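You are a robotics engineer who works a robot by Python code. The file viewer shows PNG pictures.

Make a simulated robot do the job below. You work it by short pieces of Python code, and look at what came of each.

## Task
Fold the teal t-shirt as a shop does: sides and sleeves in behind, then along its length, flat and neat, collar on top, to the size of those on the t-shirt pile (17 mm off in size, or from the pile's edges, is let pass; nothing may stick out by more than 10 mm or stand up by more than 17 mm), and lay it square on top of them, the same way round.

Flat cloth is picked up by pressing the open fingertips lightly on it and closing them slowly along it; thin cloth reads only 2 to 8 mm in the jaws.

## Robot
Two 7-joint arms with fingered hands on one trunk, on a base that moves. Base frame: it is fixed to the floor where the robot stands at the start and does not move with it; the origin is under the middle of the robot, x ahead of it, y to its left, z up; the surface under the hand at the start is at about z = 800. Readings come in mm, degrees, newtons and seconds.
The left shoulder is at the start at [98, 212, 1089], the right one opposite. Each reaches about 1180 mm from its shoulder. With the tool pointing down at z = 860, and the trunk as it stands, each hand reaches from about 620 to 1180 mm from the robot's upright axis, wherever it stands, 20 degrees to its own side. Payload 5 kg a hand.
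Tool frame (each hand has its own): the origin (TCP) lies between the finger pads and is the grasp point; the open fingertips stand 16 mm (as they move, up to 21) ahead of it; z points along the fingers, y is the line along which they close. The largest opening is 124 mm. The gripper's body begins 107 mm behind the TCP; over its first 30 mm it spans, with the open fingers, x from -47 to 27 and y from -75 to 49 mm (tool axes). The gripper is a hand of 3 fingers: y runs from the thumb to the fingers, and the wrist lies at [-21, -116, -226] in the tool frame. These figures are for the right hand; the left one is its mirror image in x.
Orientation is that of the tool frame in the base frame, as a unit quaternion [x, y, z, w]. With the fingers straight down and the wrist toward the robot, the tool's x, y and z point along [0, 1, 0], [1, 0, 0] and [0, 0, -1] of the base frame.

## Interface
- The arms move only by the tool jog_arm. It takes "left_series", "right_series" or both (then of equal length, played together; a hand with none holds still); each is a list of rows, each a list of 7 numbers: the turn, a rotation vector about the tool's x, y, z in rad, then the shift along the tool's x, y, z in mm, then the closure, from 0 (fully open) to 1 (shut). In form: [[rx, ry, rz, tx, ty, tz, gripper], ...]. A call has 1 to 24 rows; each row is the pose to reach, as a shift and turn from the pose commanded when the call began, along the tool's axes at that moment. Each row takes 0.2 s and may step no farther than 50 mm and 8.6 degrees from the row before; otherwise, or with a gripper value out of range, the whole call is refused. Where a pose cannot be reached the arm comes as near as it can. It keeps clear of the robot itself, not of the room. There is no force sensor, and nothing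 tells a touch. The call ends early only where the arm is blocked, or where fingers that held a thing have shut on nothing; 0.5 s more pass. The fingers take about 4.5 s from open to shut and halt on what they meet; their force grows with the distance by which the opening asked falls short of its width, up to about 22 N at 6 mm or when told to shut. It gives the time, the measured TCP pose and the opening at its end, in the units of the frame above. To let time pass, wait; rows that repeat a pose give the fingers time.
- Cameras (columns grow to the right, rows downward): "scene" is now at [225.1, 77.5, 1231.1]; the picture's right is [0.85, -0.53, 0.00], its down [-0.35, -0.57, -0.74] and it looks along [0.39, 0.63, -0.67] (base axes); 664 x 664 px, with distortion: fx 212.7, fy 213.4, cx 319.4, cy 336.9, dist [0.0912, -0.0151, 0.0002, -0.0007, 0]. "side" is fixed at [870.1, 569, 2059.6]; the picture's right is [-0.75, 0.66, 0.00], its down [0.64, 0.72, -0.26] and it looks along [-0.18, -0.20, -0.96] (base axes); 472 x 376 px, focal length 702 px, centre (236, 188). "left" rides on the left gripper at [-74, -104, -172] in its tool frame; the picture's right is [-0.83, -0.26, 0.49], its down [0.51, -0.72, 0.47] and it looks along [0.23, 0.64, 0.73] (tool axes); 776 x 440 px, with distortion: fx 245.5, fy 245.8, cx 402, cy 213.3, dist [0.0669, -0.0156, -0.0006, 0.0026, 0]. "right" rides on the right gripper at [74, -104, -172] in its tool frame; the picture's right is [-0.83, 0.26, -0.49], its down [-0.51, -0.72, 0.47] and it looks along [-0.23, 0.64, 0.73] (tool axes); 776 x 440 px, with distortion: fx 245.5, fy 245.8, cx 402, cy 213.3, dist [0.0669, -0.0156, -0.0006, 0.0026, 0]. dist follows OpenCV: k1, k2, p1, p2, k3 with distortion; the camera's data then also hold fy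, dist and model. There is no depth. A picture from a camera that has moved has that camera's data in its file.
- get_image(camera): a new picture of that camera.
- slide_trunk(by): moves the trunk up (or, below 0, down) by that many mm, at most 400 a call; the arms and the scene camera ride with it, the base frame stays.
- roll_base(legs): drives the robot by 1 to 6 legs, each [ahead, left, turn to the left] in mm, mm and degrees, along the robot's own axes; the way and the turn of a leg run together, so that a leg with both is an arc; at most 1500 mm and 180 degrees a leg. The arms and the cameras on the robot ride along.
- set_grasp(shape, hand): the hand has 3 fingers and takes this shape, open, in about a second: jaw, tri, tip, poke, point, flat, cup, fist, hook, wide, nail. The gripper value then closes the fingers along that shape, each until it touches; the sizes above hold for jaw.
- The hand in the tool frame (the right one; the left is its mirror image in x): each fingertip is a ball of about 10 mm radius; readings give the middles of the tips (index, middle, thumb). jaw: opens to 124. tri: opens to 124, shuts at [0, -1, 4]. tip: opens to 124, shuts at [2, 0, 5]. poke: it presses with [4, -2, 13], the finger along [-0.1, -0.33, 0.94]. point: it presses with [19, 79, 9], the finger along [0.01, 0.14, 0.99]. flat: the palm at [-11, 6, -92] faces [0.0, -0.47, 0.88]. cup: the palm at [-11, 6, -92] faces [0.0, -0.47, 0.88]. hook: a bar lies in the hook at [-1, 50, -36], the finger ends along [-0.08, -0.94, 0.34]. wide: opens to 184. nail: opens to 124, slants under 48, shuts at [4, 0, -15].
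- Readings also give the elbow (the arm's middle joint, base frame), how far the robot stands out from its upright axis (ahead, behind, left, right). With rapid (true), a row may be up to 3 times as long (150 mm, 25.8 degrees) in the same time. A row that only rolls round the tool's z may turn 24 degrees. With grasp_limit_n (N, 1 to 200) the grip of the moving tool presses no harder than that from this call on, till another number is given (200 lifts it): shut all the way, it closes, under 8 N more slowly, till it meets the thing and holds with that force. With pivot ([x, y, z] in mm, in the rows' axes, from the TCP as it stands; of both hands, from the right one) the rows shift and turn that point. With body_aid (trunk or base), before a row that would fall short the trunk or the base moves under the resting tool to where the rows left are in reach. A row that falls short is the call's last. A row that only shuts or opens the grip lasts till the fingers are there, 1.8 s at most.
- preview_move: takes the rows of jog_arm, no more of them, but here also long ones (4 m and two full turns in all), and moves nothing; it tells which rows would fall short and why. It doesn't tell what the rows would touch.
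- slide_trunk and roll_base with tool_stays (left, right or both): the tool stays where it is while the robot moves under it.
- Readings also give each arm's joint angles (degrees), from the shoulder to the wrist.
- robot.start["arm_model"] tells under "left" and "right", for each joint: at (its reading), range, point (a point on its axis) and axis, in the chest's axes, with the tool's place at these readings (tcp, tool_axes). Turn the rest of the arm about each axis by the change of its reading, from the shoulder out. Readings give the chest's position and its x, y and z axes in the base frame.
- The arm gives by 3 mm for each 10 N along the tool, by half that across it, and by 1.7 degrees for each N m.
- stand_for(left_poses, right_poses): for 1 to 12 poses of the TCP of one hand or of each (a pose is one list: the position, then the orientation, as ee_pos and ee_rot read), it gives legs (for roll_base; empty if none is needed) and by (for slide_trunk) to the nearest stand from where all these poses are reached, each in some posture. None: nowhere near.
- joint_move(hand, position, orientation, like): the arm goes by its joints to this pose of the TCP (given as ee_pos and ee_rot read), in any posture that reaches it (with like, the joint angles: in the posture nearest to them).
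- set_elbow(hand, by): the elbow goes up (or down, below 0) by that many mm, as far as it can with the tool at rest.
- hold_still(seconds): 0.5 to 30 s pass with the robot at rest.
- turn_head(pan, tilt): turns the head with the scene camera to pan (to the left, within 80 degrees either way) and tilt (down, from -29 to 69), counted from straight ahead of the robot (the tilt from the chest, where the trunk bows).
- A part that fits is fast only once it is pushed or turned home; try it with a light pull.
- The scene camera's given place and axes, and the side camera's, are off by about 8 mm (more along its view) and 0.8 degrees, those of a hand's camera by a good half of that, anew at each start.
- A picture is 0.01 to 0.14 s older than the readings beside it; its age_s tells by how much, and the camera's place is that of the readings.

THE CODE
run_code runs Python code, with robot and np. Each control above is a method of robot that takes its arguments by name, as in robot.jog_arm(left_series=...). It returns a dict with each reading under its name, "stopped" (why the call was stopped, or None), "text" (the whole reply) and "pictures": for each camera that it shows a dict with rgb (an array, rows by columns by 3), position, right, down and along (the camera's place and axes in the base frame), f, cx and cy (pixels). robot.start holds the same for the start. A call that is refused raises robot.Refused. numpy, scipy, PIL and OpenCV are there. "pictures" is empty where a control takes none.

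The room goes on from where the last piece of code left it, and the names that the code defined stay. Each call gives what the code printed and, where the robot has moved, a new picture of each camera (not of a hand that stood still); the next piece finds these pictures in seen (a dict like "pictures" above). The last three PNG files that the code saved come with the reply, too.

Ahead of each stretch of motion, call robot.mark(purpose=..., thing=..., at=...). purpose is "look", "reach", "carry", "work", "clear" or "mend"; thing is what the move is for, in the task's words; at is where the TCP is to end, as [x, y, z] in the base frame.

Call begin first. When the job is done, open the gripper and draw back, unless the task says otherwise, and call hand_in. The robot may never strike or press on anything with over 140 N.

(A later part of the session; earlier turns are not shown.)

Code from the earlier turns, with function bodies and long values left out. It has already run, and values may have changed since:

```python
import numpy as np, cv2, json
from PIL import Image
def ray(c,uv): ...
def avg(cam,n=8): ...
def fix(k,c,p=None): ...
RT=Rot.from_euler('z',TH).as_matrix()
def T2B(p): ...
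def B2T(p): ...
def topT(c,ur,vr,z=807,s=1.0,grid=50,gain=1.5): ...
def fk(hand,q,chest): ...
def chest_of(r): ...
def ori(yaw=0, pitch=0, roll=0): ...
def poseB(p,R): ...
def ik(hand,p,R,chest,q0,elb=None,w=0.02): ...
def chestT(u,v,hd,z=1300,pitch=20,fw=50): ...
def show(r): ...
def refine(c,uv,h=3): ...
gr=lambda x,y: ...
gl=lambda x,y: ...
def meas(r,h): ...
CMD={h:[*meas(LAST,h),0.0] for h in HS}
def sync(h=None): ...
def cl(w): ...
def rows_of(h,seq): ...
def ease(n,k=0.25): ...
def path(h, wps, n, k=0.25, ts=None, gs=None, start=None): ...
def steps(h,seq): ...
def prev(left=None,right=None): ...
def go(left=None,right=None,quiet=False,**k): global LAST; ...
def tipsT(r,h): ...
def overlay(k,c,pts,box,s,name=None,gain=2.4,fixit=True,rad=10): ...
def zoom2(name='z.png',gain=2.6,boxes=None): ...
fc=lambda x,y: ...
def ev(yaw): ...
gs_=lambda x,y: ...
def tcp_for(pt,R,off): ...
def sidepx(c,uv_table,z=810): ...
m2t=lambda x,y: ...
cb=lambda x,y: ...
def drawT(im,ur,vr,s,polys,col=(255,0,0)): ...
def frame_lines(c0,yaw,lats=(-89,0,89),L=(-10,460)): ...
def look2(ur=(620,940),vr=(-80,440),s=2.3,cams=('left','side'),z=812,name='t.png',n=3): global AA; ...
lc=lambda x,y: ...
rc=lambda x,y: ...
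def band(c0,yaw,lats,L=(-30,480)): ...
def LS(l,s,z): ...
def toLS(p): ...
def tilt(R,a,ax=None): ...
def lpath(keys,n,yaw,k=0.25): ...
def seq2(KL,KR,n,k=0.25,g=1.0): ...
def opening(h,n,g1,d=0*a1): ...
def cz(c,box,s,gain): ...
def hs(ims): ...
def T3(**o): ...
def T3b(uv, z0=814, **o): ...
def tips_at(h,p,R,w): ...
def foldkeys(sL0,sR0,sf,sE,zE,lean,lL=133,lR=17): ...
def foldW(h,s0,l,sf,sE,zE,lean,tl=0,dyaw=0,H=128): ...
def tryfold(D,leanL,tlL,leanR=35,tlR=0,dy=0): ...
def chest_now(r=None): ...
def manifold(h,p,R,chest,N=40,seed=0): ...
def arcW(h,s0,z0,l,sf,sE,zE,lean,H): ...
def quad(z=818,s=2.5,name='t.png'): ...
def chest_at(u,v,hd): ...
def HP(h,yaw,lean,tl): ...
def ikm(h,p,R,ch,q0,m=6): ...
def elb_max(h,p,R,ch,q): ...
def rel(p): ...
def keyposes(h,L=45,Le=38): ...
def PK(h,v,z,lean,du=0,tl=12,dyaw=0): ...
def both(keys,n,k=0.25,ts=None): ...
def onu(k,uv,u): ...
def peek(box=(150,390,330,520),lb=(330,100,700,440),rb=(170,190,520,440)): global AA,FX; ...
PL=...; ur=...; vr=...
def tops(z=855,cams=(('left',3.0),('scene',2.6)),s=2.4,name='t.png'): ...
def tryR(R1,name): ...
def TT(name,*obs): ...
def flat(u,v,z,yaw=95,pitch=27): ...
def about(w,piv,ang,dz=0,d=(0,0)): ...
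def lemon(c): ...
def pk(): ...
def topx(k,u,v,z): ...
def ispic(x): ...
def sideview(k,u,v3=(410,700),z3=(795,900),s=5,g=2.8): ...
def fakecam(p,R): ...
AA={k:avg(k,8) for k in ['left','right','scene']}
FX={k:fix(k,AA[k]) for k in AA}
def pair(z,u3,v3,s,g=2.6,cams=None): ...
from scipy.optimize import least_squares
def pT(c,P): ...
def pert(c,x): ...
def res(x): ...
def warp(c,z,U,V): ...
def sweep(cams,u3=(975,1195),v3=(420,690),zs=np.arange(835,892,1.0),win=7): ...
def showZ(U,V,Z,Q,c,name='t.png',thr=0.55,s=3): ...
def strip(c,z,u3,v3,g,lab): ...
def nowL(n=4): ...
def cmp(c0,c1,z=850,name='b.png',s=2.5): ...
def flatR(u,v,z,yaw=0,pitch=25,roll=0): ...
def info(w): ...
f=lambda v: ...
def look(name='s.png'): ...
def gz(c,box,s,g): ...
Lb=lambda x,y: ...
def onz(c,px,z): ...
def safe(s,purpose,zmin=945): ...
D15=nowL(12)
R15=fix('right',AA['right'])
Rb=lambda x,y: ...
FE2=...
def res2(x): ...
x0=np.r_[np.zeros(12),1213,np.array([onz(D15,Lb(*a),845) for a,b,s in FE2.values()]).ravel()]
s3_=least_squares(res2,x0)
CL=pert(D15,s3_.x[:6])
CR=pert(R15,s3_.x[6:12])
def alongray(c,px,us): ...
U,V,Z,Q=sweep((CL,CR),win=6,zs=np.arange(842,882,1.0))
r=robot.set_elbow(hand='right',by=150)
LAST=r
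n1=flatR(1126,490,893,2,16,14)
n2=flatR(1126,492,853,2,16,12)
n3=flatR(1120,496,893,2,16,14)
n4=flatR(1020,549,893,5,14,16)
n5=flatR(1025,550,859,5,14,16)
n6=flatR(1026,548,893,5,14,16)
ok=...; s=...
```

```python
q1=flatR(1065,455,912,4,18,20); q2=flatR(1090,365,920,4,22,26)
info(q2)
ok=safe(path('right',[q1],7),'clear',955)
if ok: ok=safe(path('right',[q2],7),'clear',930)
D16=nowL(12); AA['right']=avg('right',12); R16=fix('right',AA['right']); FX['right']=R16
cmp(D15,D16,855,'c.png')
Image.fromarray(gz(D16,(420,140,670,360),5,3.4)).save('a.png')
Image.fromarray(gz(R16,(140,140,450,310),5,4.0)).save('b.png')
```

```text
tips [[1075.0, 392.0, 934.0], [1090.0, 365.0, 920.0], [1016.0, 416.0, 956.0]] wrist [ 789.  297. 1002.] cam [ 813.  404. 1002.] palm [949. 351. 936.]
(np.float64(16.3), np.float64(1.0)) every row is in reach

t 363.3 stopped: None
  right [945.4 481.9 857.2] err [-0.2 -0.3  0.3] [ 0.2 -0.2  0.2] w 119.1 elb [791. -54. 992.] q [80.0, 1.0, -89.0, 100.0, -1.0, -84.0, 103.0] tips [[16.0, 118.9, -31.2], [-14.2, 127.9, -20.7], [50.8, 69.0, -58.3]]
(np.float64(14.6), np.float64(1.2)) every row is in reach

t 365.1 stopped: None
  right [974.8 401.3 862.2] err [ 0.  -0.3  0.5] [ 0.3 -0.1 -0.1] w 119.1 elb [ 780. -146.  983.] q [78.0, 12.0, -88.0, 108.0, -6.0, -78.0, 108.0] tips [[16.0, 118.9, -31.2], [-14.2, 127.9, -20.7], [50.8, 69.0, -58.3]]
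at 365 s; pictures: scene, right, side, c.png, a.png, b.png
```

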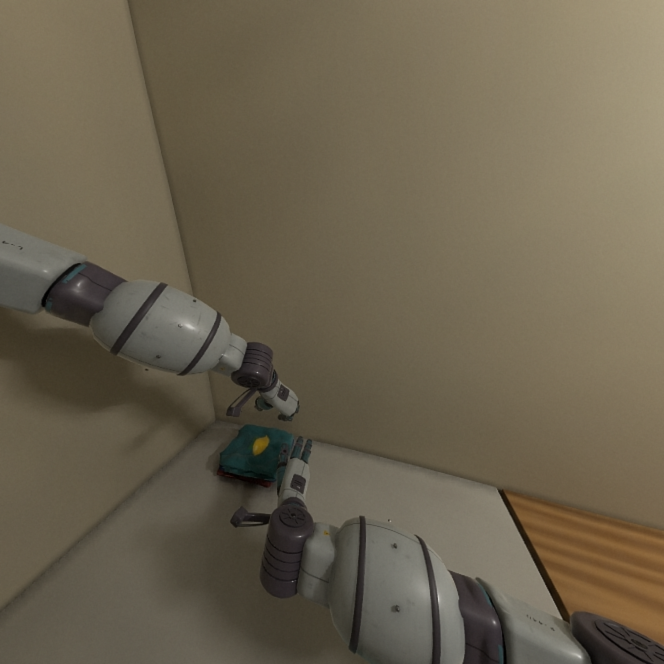

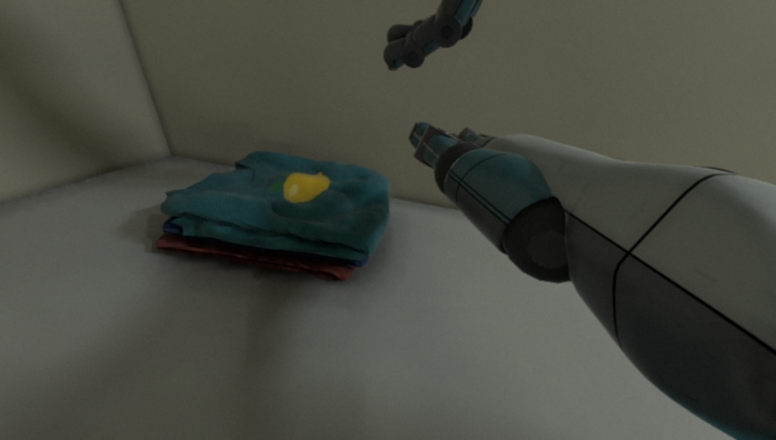

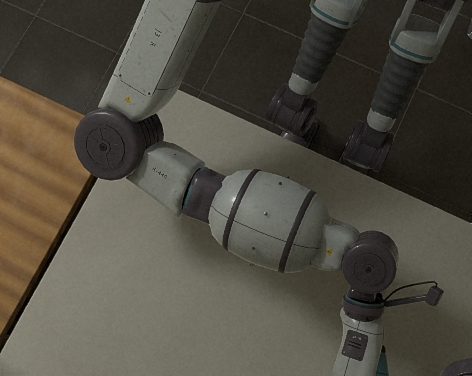

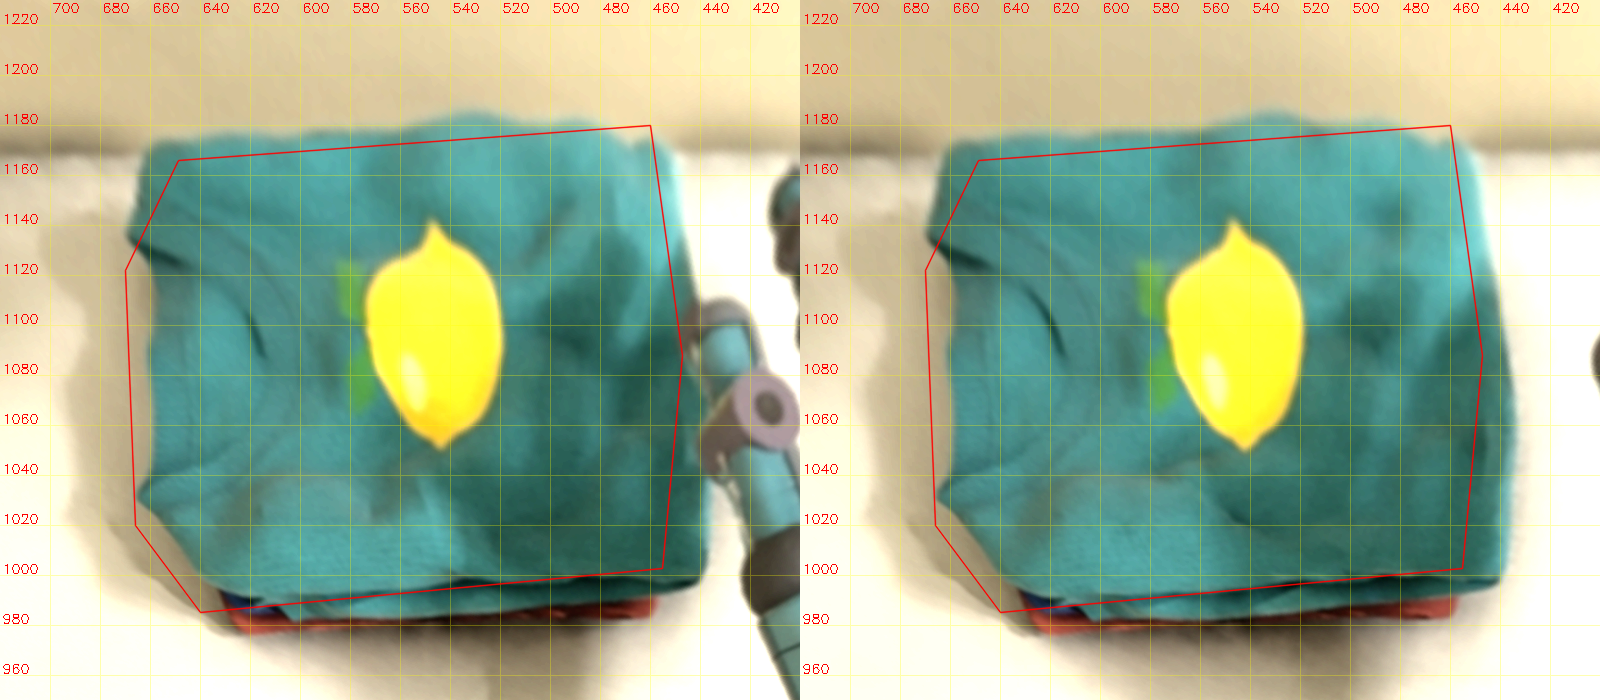

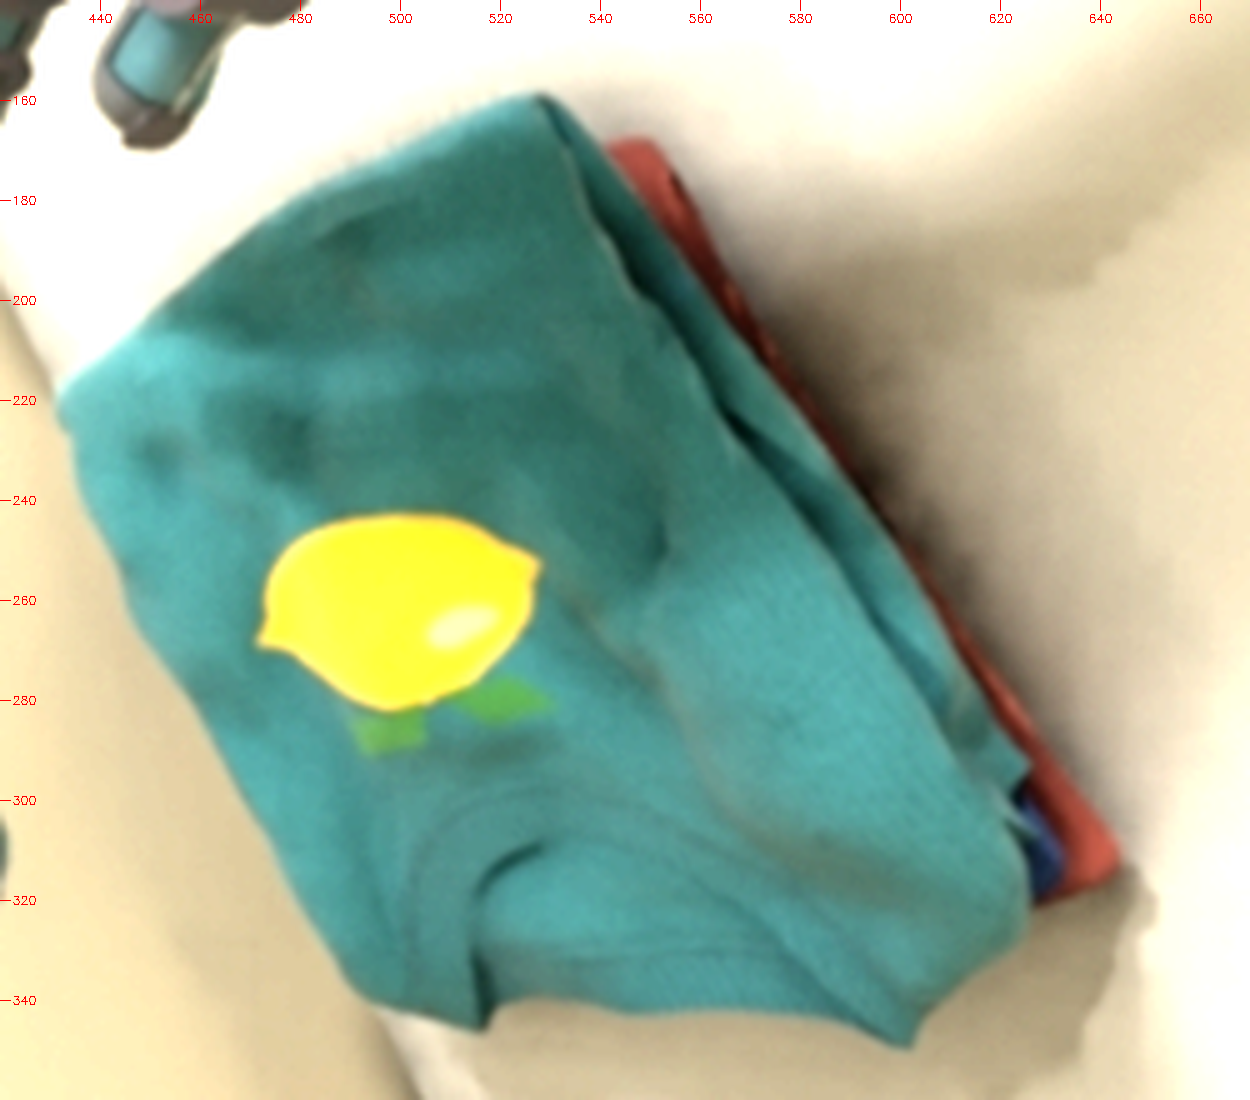

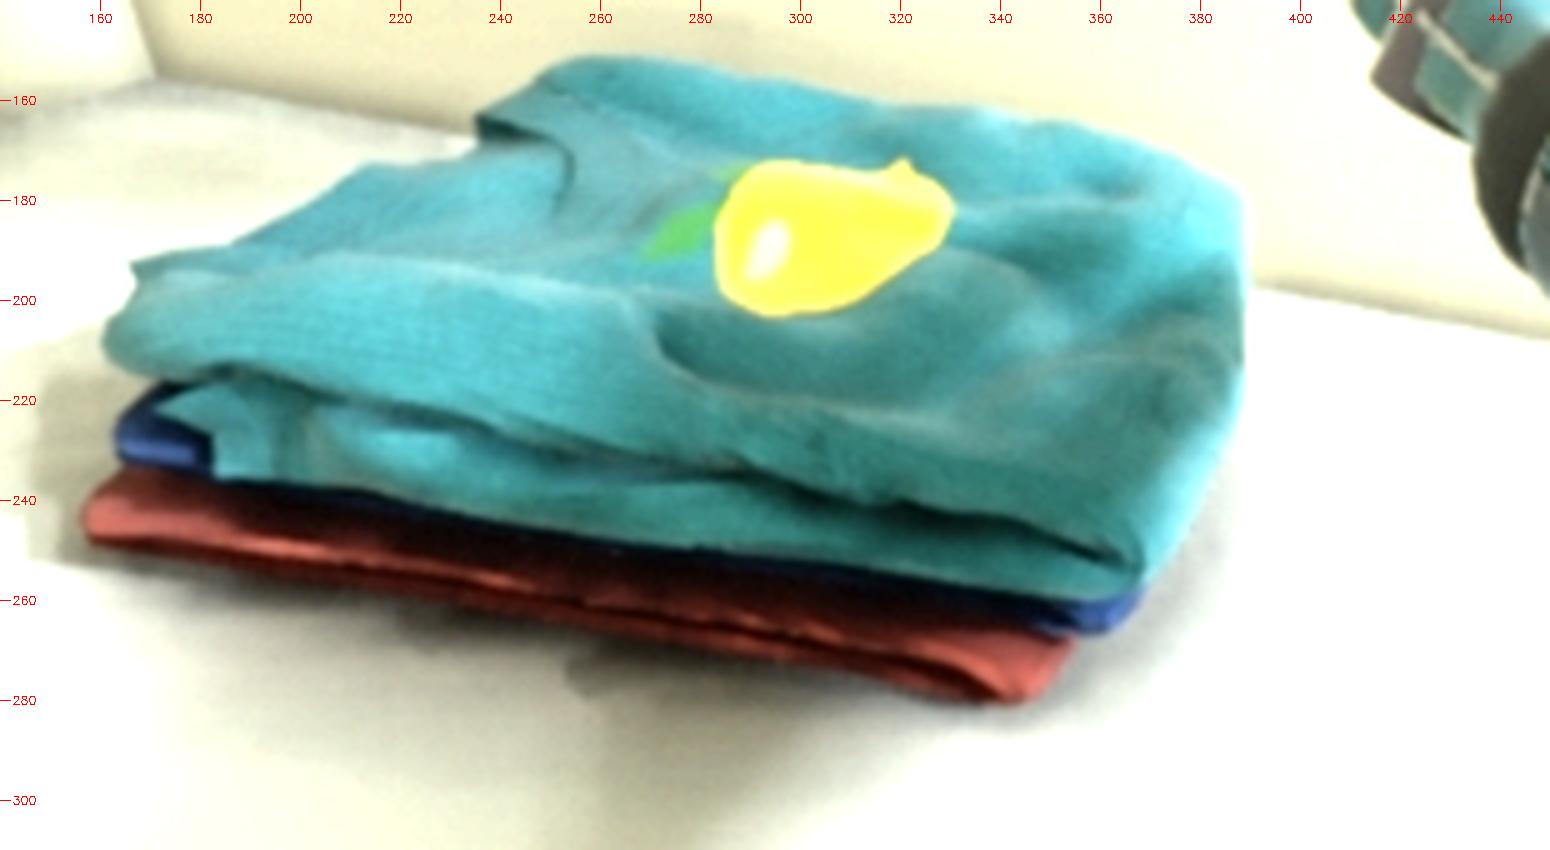

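```python
t1=flatR(1094,412,878,-1,24,35); t2=flatR(1094,420,851,-2,24,35); t3=flatR(1094,455,849.5,-2,24,35)
for w in (t1,t3): info(w)
ok=safe(path('right',[t1],6),'reach',945)
if ok: ok=safe(path('right',[t2],4),'reach',928)
if ok:
    ok=safe(path('right',[t3],8),'work',915)
    print(tipsT(LAST,'right')); D17=nowL(3); cmp(D16,D17,855,'c.png')
    S5=avg('scene',4); Image.fromarray(cz(S5,(235,415,315,500),10,2.8)).save('a.png')
```

```text
tips [[1081.0, 438.0, 896.0], [1094.0, 412.0, 878.0], [1025.0, 464.0, 920.0]] wrist [785. 364. 943.] cam [820. 467. 961.] palm [952. 411. 889.]
tips [[1081.0, 481.0, 867.0], [1094.0, 455.0, 850.0], [1026.0, 508.0, 891.0]] wrist [785. 413. 914.] cam [821. 515. 932.] palm [952. 457. 860.]
(np.float64(15.7), np.float64(2.2)) every row is in reach

t 366.7 stopped: None
  right [986.2 469.4 824.1] err [ 1.1  0.1 -0.1] [ 0.  -0.1  0. ] w 119.1 elb [757. -78. 947.] q [73.0, 4.0, -89.0, 96.0, -17.0, -75.0, 120.0] tips [[16.0, 118.9, -31.2], [-14.2, 127.9, -20.7], [50.8, 69.0, -58.3]]
(np.float64(8.7), np.float64(0.3)) every row is in reach

t 367.9 stopped: None
  right [986.7 478.8 797.1] err [ 0.6 -0.4 -0.1] [ 0.  -0.1  0.1] w 119.1 elb [747. -64. 938.] q [72.0, 2.0, -90.0, 92.0, -19.0, -74.0, 122.0] tips [[16.0, 118.9, -31.2], [-14.2, 127.9, -20.7], [50.8, 69.0, -58.3]]
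(np.float64(5.3), np.float64(0.0)) every row is in reach

t 370.0 stopped: None
  right [986.7 513.6 796.1] err [ 0.6 -0.6  0.4] [ 0.  -0.1  0.1] w 119.1 elb [745. -29. 939.] q [71.0, -2.0, -90.0, 87.0, -19.0, -74.0, 122.0] tips [[16.0, 118.9, -31.2], [-15.7, 131.2, -23.3], [50.8, 69.0, -58.3]]
[[1081.42752284  479.37864508  868.41178777]
 [1095.06984516  454.20858427  848.43817817]
 [1025.68644236  507.22566943  891.92636159]]
at 370 s; pictures: scene, right, side, c.png, a.png
```

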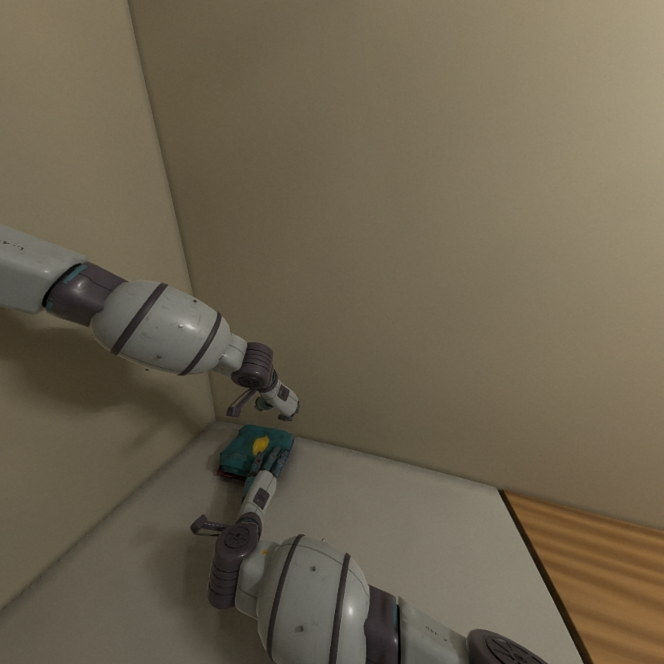

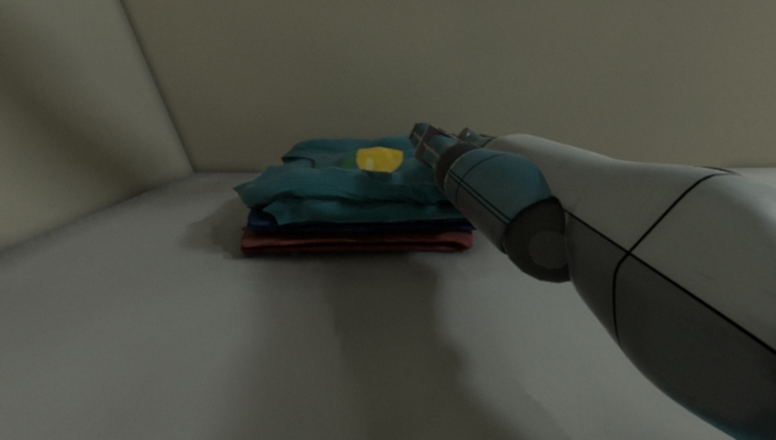

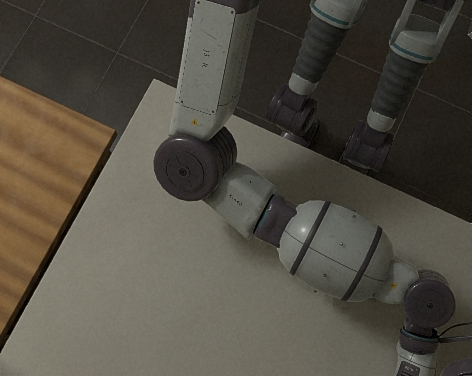

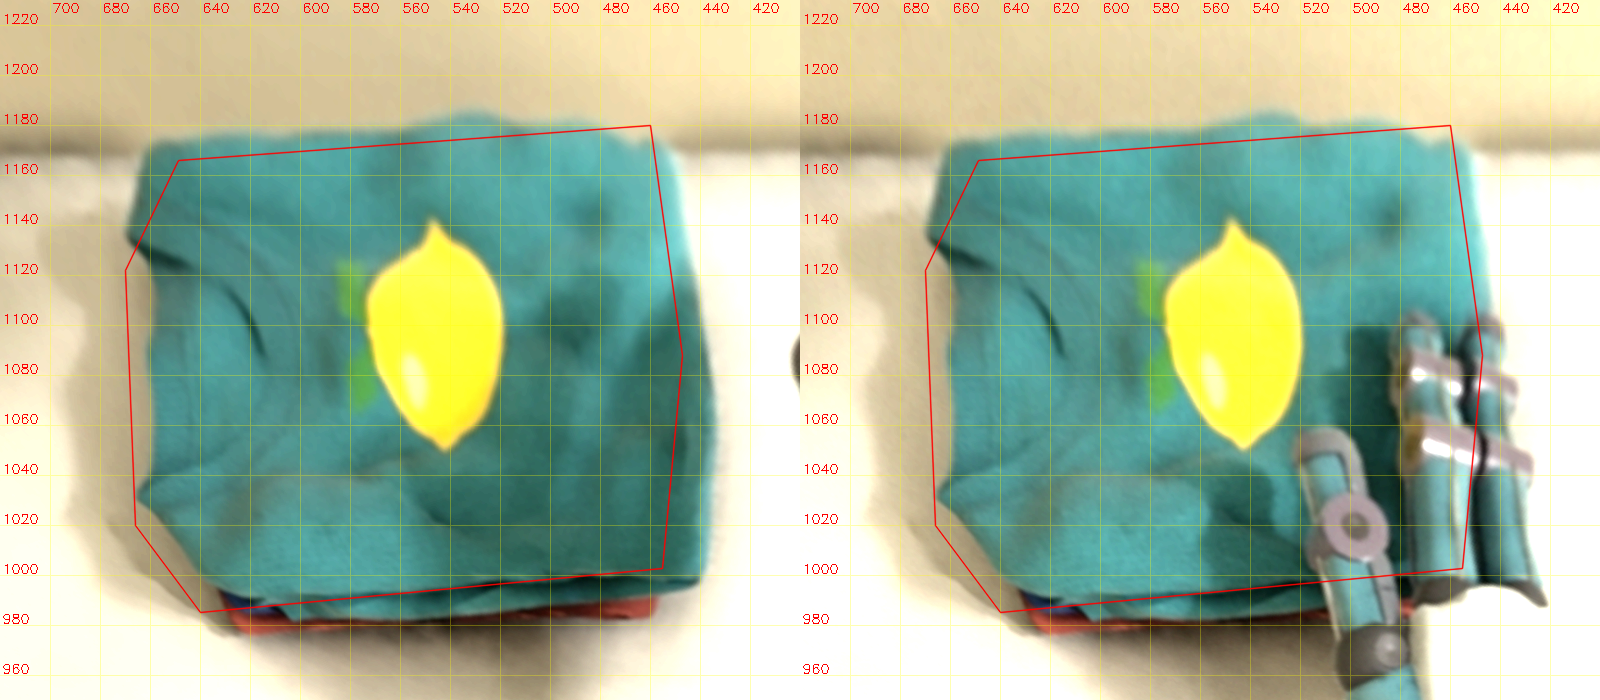

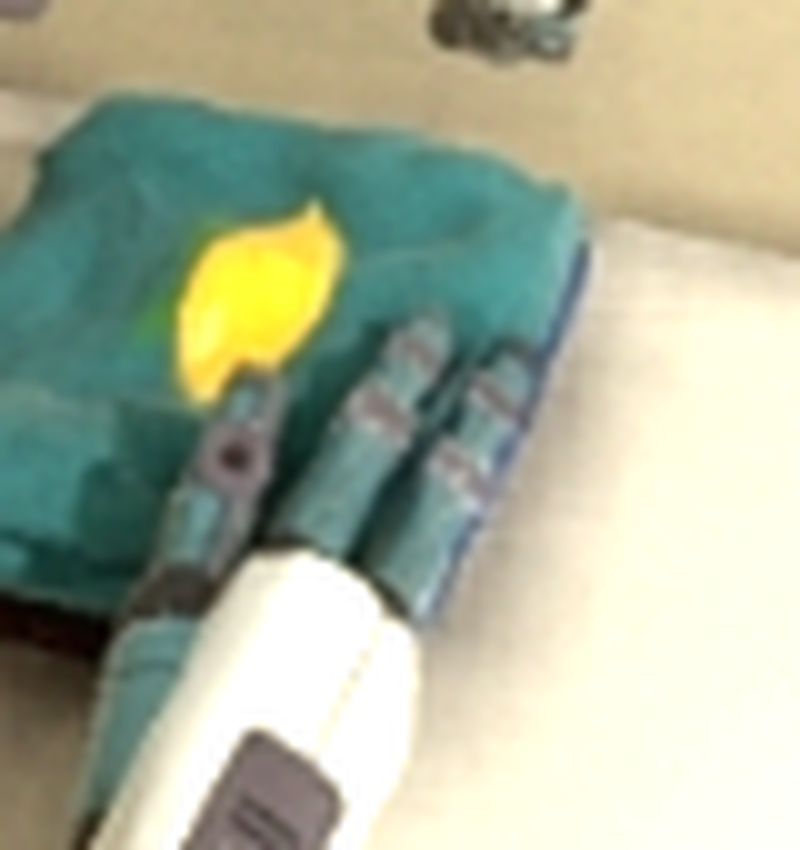

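```python
t4=flatR(1094,462,849.5,-2,24,35); t5=flatR(1094,440,856,-2,24,35); t6=flatR(1094,410,895,0,23,33); t7=flatR(1090,365,925,4,22,26)
ok=safe(path('right',[t4],3),'work',915)
ok=safe(path('right',[t5,t6],8,ts=[0,0.38,1]),'clear',925)
if ok: ok=safe(path('right',[t7],5),'clear',925)
D18=nowL(12); AA['right']=avg('right',12); R18=fix('right',AA['right']); FX['right']=R18
cmp(D16,D18,855,'c.png')
Image.fromarray(gz(D18,(420,140,670,360),5,3.4)).save('a.png')
Image.fromarray(gz(R18,(140,140,450,310),5,4.0)).save('b.png')
```

```text
(np.float64(2.7), np.float64(0.0)) every row is in reach

t 371.1 stopped: None
  right [986.6 521.1 795.5] err [ 0.5 -0.1 -0.2] [ 0.1 -0.1  0.1] w 119.1 elb [743. -21. 938.] q [71.0, -3.0, -89.0, 86.0, -19.0, -74.0, 122.0] tips [[16.0, 118.9, -31.2], [-15.0, 132.1, -25.0], [50.8, 69.0, -58.3]]
(np.float64(13.8), np.float64(0.8)) every row is in reach

t 373.8 stopped: None
  right [983.3 461.5 840.8] err [ 0.4 -0.9 -0.1] [ 0.3 -0.1  0.2] w 119.1 elb [764. -89. 956.] q [74.0, 5.0, -88.0, 98.0, -14.0, -76.0, 116.0] tips [[16.0, 118.9, -31.2], [-15.2, 130.3, -24.9], [50.8, 69.0, -58.3]]
(np.float64(16.2), np.float64(2.0)) every row is in reach

t 375.2 stopped: None
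  right [974.8 401.6 866.4] err [ 0.1  0.  -0.3] [ 0.2 -0.   0.2] w 119.1 elb [ 782. -147.  988.] q [79.0, 12.0, -88.0, 108.0, -6.0, -78.0, 108.0] tips [[16.0, 118.9, -31.2], [-15.2, 130.3, -24.9], [50.8, 69.0, -58.3]]
at 375 s; pictures: scene, right, side, c.png, a.png, b.png
```

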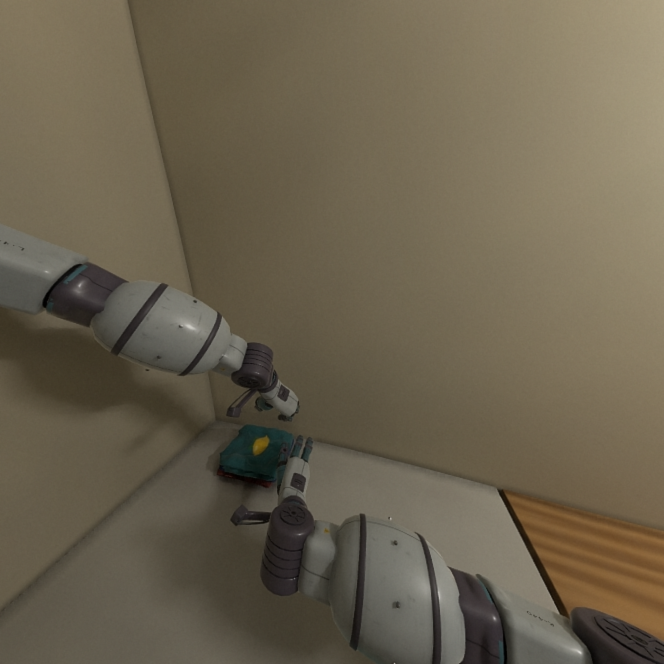

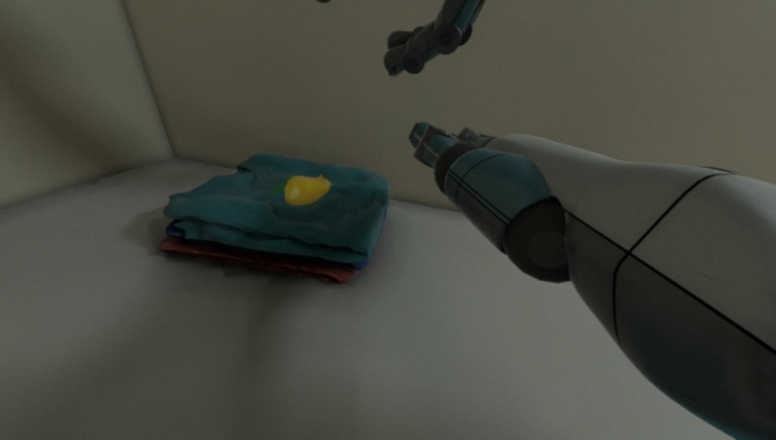

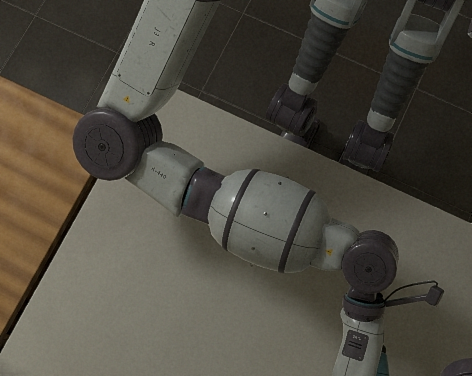

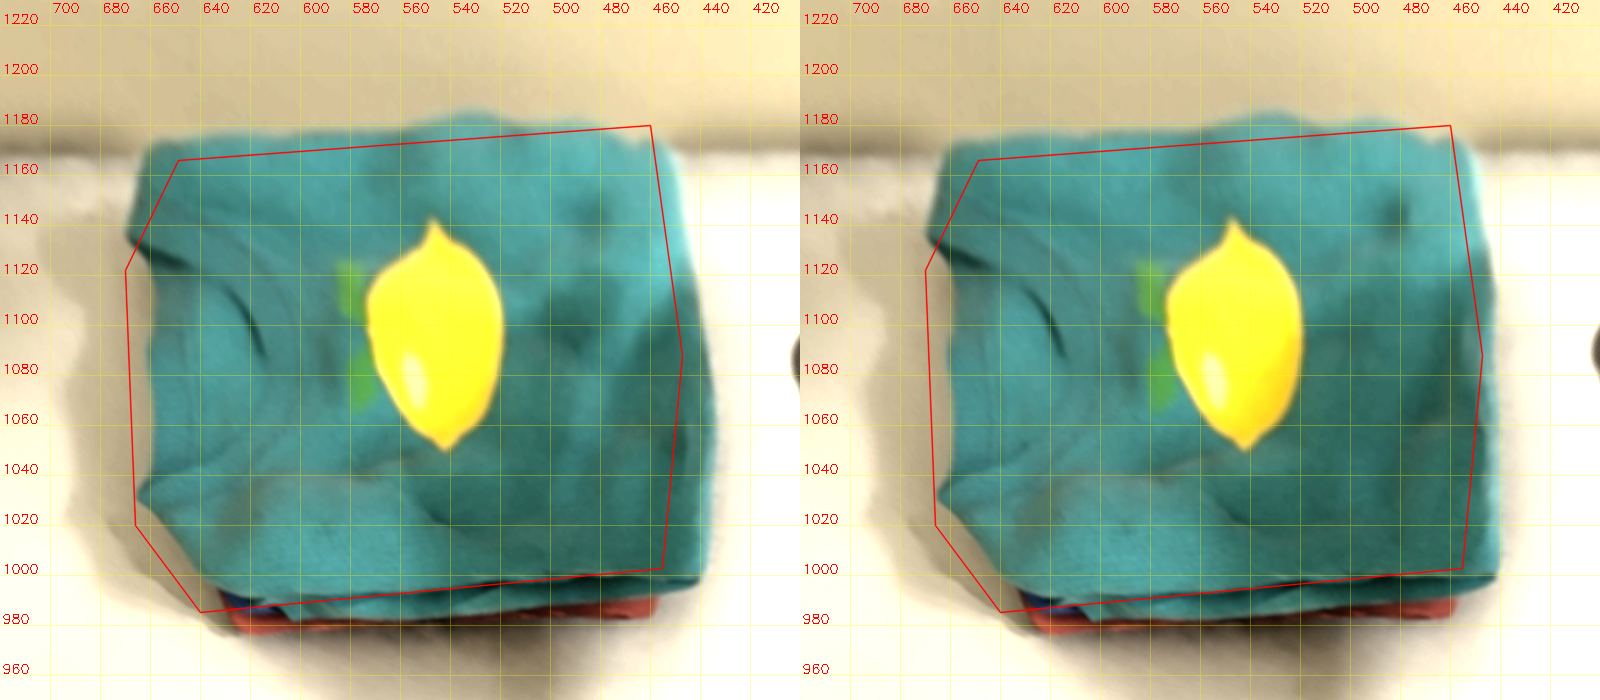

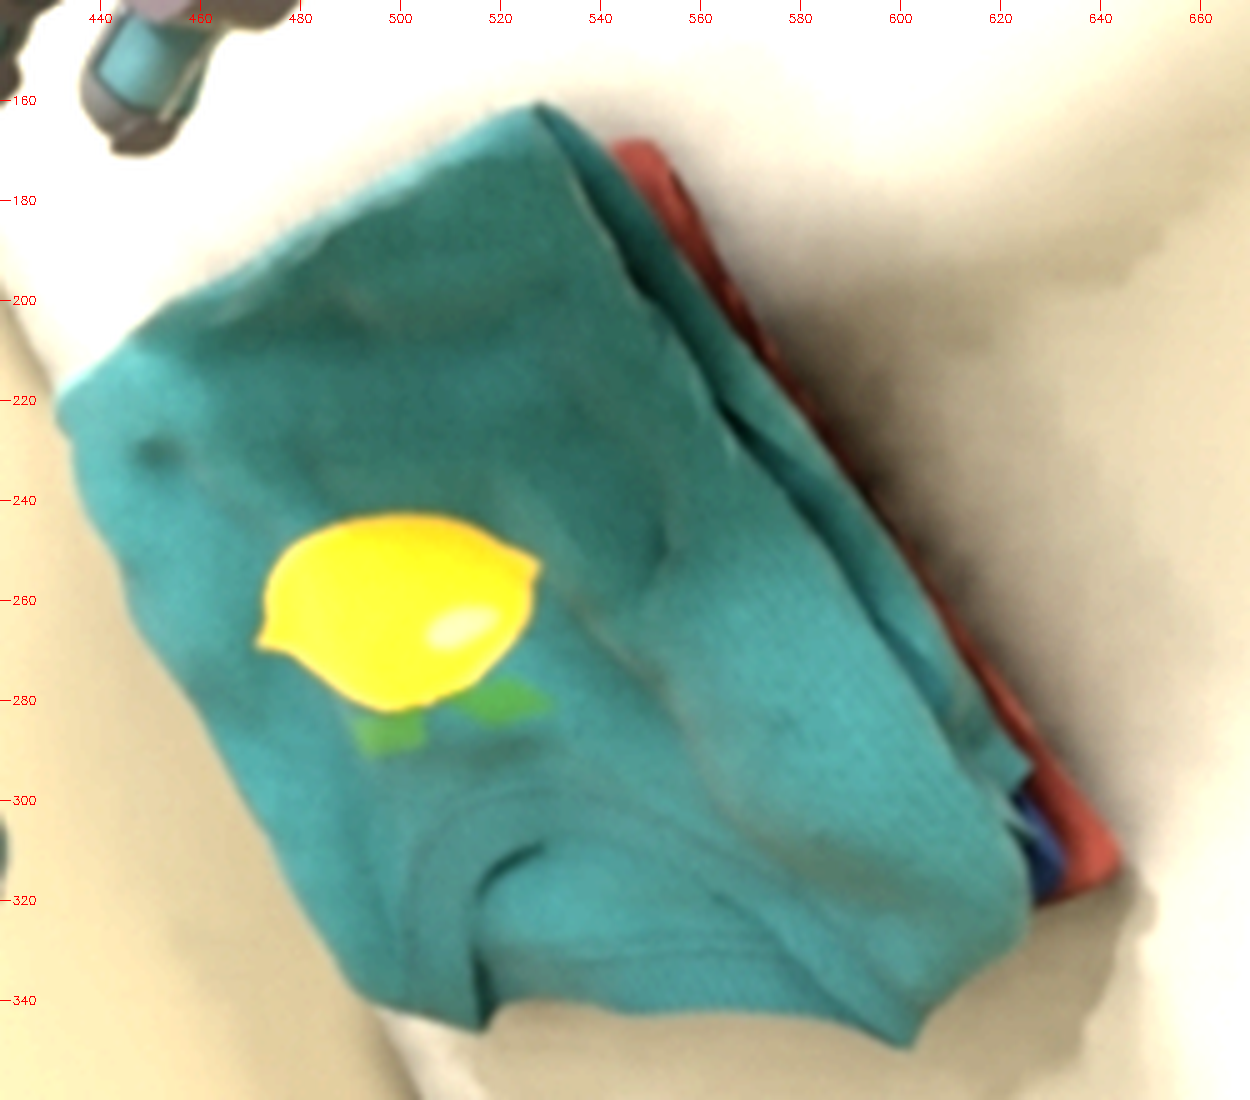

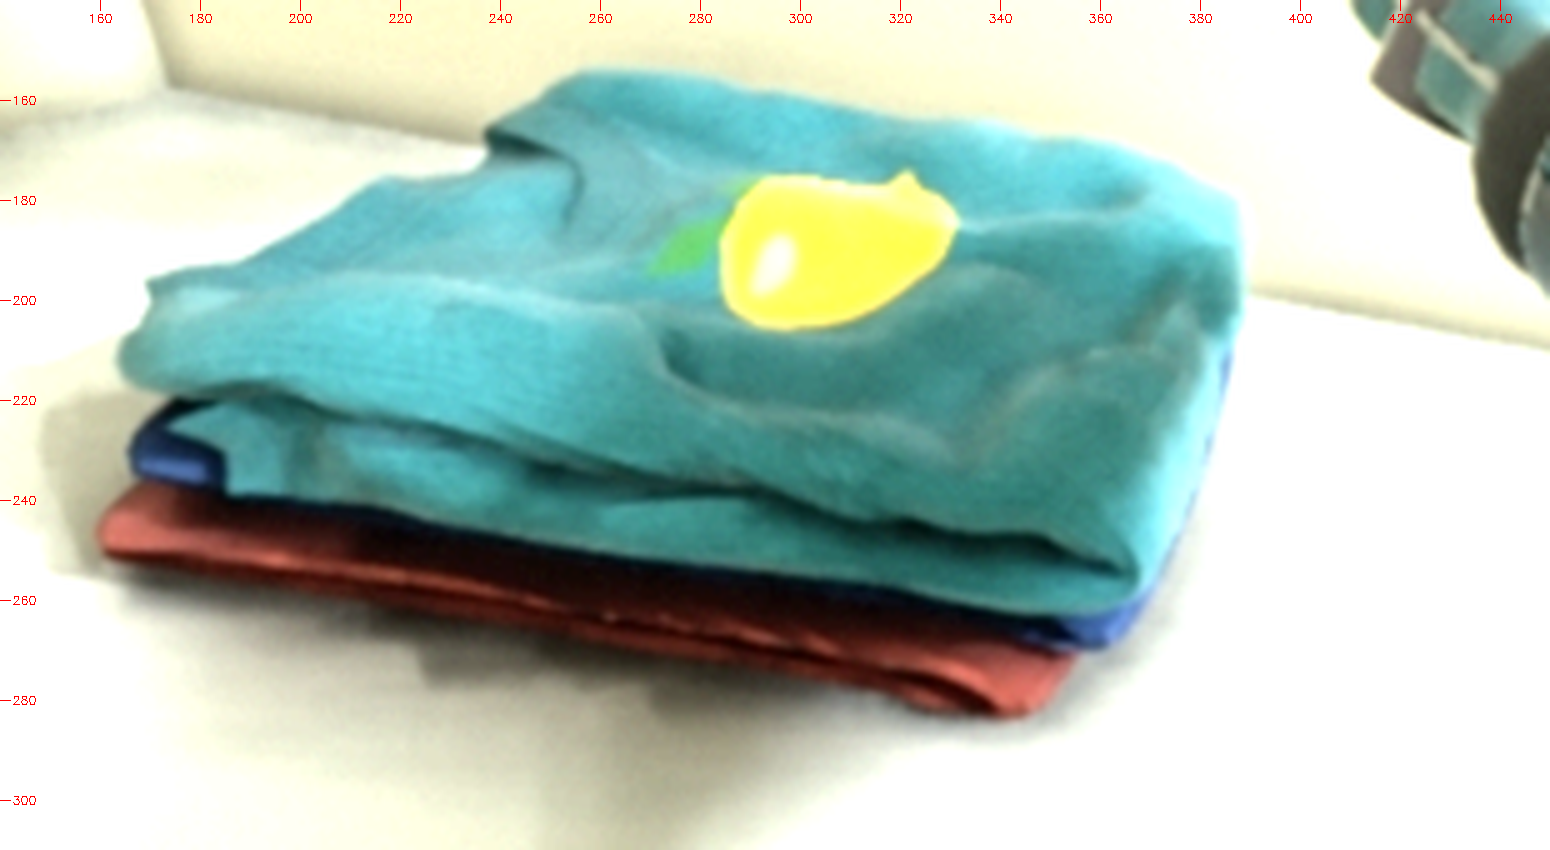

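```python
Rb=lambda x,y:np.array([140+x/5-0.5,140+y/5-0.5])
FE2={'farcol':((484,1034),(484,134),1),'nearcol':((910,1050),(144,283),1),'lemfar':((256,644),(908,170),1),'hl':((463,628),(772,266),1.5),'leaf':((553,705),(644,272),2),
'hem1':((1033,768),(225,496),1),'hem2':((1036,836),(168,426),2),'redsh':((1122,858),(100,550),2.5),'redfold':((654,143),(1038,708),2.5),'dent':((155,450),(1125,203),3)}
def res2(x):
    cl_=pert(D18,x[:6]); cr_=pert(R18,x[6:12]); P=x[13:].reshape(-1,3); out=[x[:3]/0.2,x[3:6]/1.5,x[6:9]/0.6,x[9:12]/4]
    for Pi,(a,b,sg) in zip(P,FE2.values()): out+=[(pT(cl_,Pi)-Lb(*a))/(0.5*sg),(pT(cr_,Pi)-Rb(*b))/(0.5*sg)]
    out.append([(onz(cl_,Lb(385,1010),804)[0]-x[12])/1.5,(onz(cl_,Lb(420,1090),804)[0]-x[12])/1.5,(onz(cr_,Rb(200,90),804)[0]-x[12])/3,(onz(cr_,Rb(1400,322),804)[0]-x[12])/3])
    return np.concatenate(out)
x0=np.r_[np.zeros(12),1213,np.array([onz(D18,Lb(*a),845) for a,b,s in FE2.values()]).ravel()]
s4_=least_squares(res2,x0); print(round(s4_.cost,1),s4_.x[:13].round(2).tolist())
for k,P in zip(FE2,s4_.x[13:].reshape(-1,3)): print(k,P.round(1))
CL=pert(D18,s4_.x[:6]); CR=pert(R18,s4_.x[6:12])
for nm,px,us in [('near ridge a',(370,270),(1015,1025,1035)),('near ridge b',(500,290),(1015,1025,1035)),('nose hump a',(1080,350),(1030,1040,1050)),('nose hump b',(1190,250),(1080,1090,1100)),('far edge',(610,68),(1155,1165))]:
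    print(nm,alongray(CR,Rb(*px),us))
U,V,Z,Q=sweep((CL,CR),win=6,zs=np.arange(842,882,1.0)); showZ(U,V,Z,Q,CL,thr=0.55)
Image.fromarray(np.hstack([topT(c,(975,1200),(410,560),z,2.7,20,3.8) for c,z in ((CL,864),(CR,864),(CL,872),(CR,872))])).save('b.png')
```

```text
3.0 [-0.02, 0.01, 0.02, -0.23, 0.25, -0.01, -0.29, -0.18, 0.04, 1.63, -1.81, -0.29, 1212.46]
farcol [1144.5  678.6  842.8]
nearcol [1034.2  671.4  846.9]
lemfar [1136.8  545.5  861.1]
hl [1076.   554.2  856.6]
leaf [1064.8  578.8  855.2]
hem1 [987.  612.8 837. ]
hem2 [988.7 620.7 850.1]
redsh [988.1 645.  815.6]
redfold [997.2 460.7 811. ]
dent [1133.2  481.   865.4]
near ridge a [[1015.0, 599.0, 874.0], [1025.0, 609.0, 868.0], [1035.0, 619.0, 861.0]]
near ridge b [[1015.0, 574.0, 875.0], [1025.0, 582.0, 869.0], [1035.0, 591.0, 862.0]]
nose hump a [[1030.0, 464.0, 878.0], [1040.0, 467.0, 872.0], [1050.0, 470.0, 866.0]]
nose hump b [[1080.0, 453.0, 880.0], [1090.0, 454.0, 875.0], [1100.0, 456.0, 871.0]]
far edge [[1155.0, 643.0, 867.0], [1165.0, 650.0, 863.0]]
at 375 s; pictures: t.png, b.png
```

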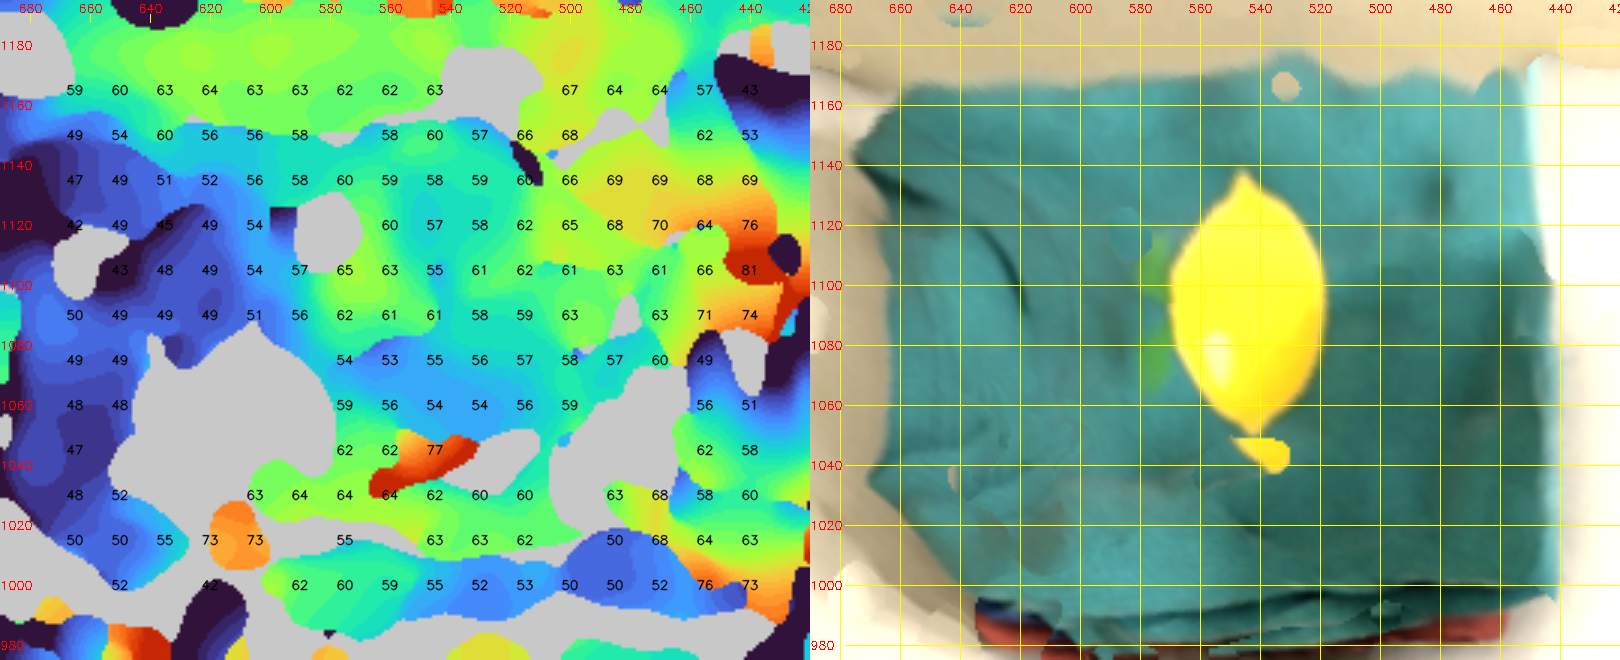

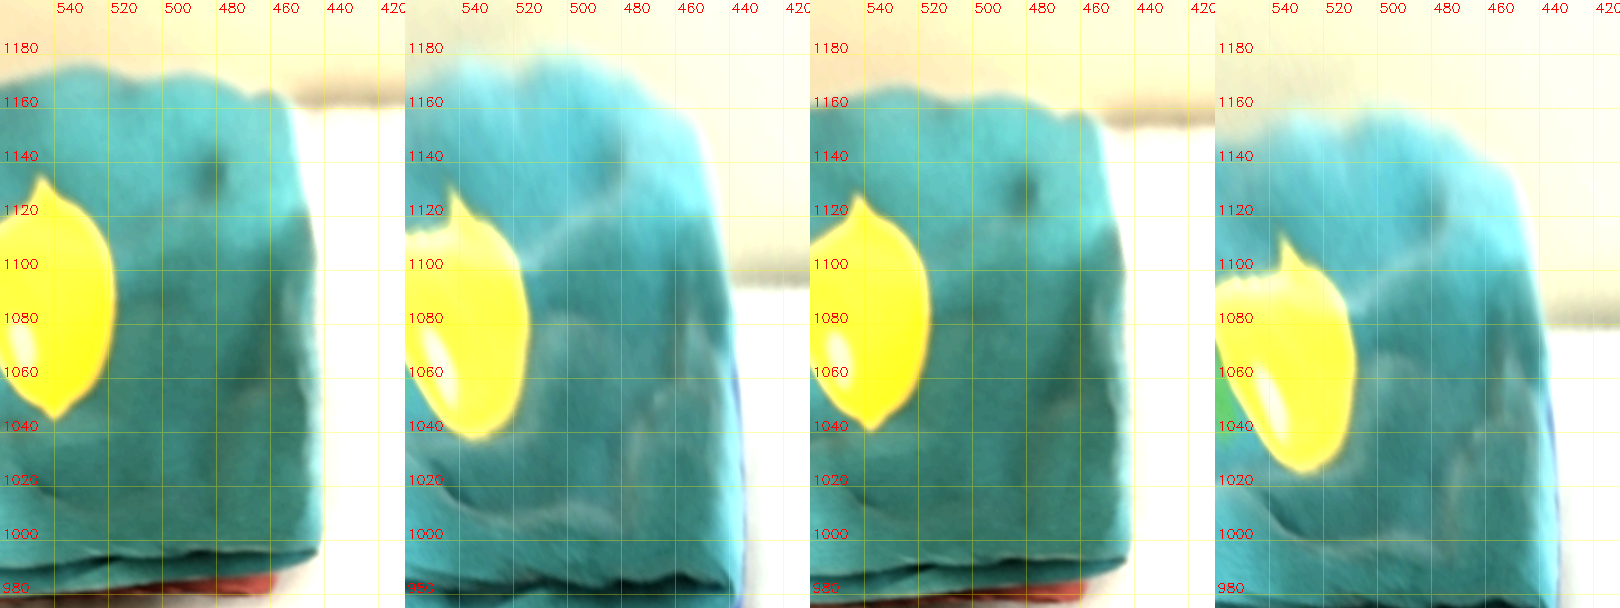

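```python
wr=flatR(1060,310,995,8,20,20)
pl=CMD['left'][0]+np.array([-35,15,75.]); 
sr=path('right',[wr],12); sl=path('left',[(pl,CMD['left'][1],0.0)],12,gs=0.0)
pv=robot.preview_move(left_series=rows_of('left',sl),right_series=rows_of('right',sr))['text']; print(pv[:300])
if pv.startswith('every'):
    robot.mark(purpose='clear',thing='teal t-shirt',at=[float(x) for x in T2B(wr[0])])
    r=go(left=sl,right=sr)
    L9=fix('left',avg('left',6)); S9=avg('scene',8); R9=avg('right',6)
    Image.fromarray(cz(S9,(195,405,325,500),9,2.7)).save('c.png')
    Image.fromarray(np.ascontiguousarray(drawT(topT(L9,ur,vr,853,2.6,20,3.2),ur,vr,2.6,PL))).save('b.png')
```

```text
every row is in reach
left fingertips at the last pose, as now bent (base frame): [[776.0, 826.0, 1078.0], [794.0, 836.0, 1092.0], [736.0, 871.0, 1116.0]]
right fingertips at the last pose, as now bent (base frame): [[833.0, 712.0, 1007.0], [859.0, 694.0, 994.0], [769.0, 709.0, 1027.0]]
t 378.6 stopped: None
  left [1027.9  488.7 1102.1] err [0.4 0.1 0.3] [-0.  -0.1 -0.3] w 118.8 elb [ 598.  720. 1497.] q [-8.0, 126.0, 26.0, 121.0, -103.0, 44.0, 159.0] tips [[-8.9, 70.5, 3.6], [14.9, 71.6, 5.1], [-0.3, -71.6, 1.9]]
  right [941.4 330.  936.1] err [ 0.3 -0.5  0. ] [ 0.2  0.2 -0.2] w 119.1 elb [ 797. -213. 1036.] q [85.0, 20.0, -86.0, 122.0, 5.0, -84.0, 99.0] tips [[16.0, 118.9, -31.2], [-15.2, 130.3, -24.9], [50.8, 69.0, -58.3]]
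at 379 s; pictures: scene, right, left, side, c.png, b.png
```

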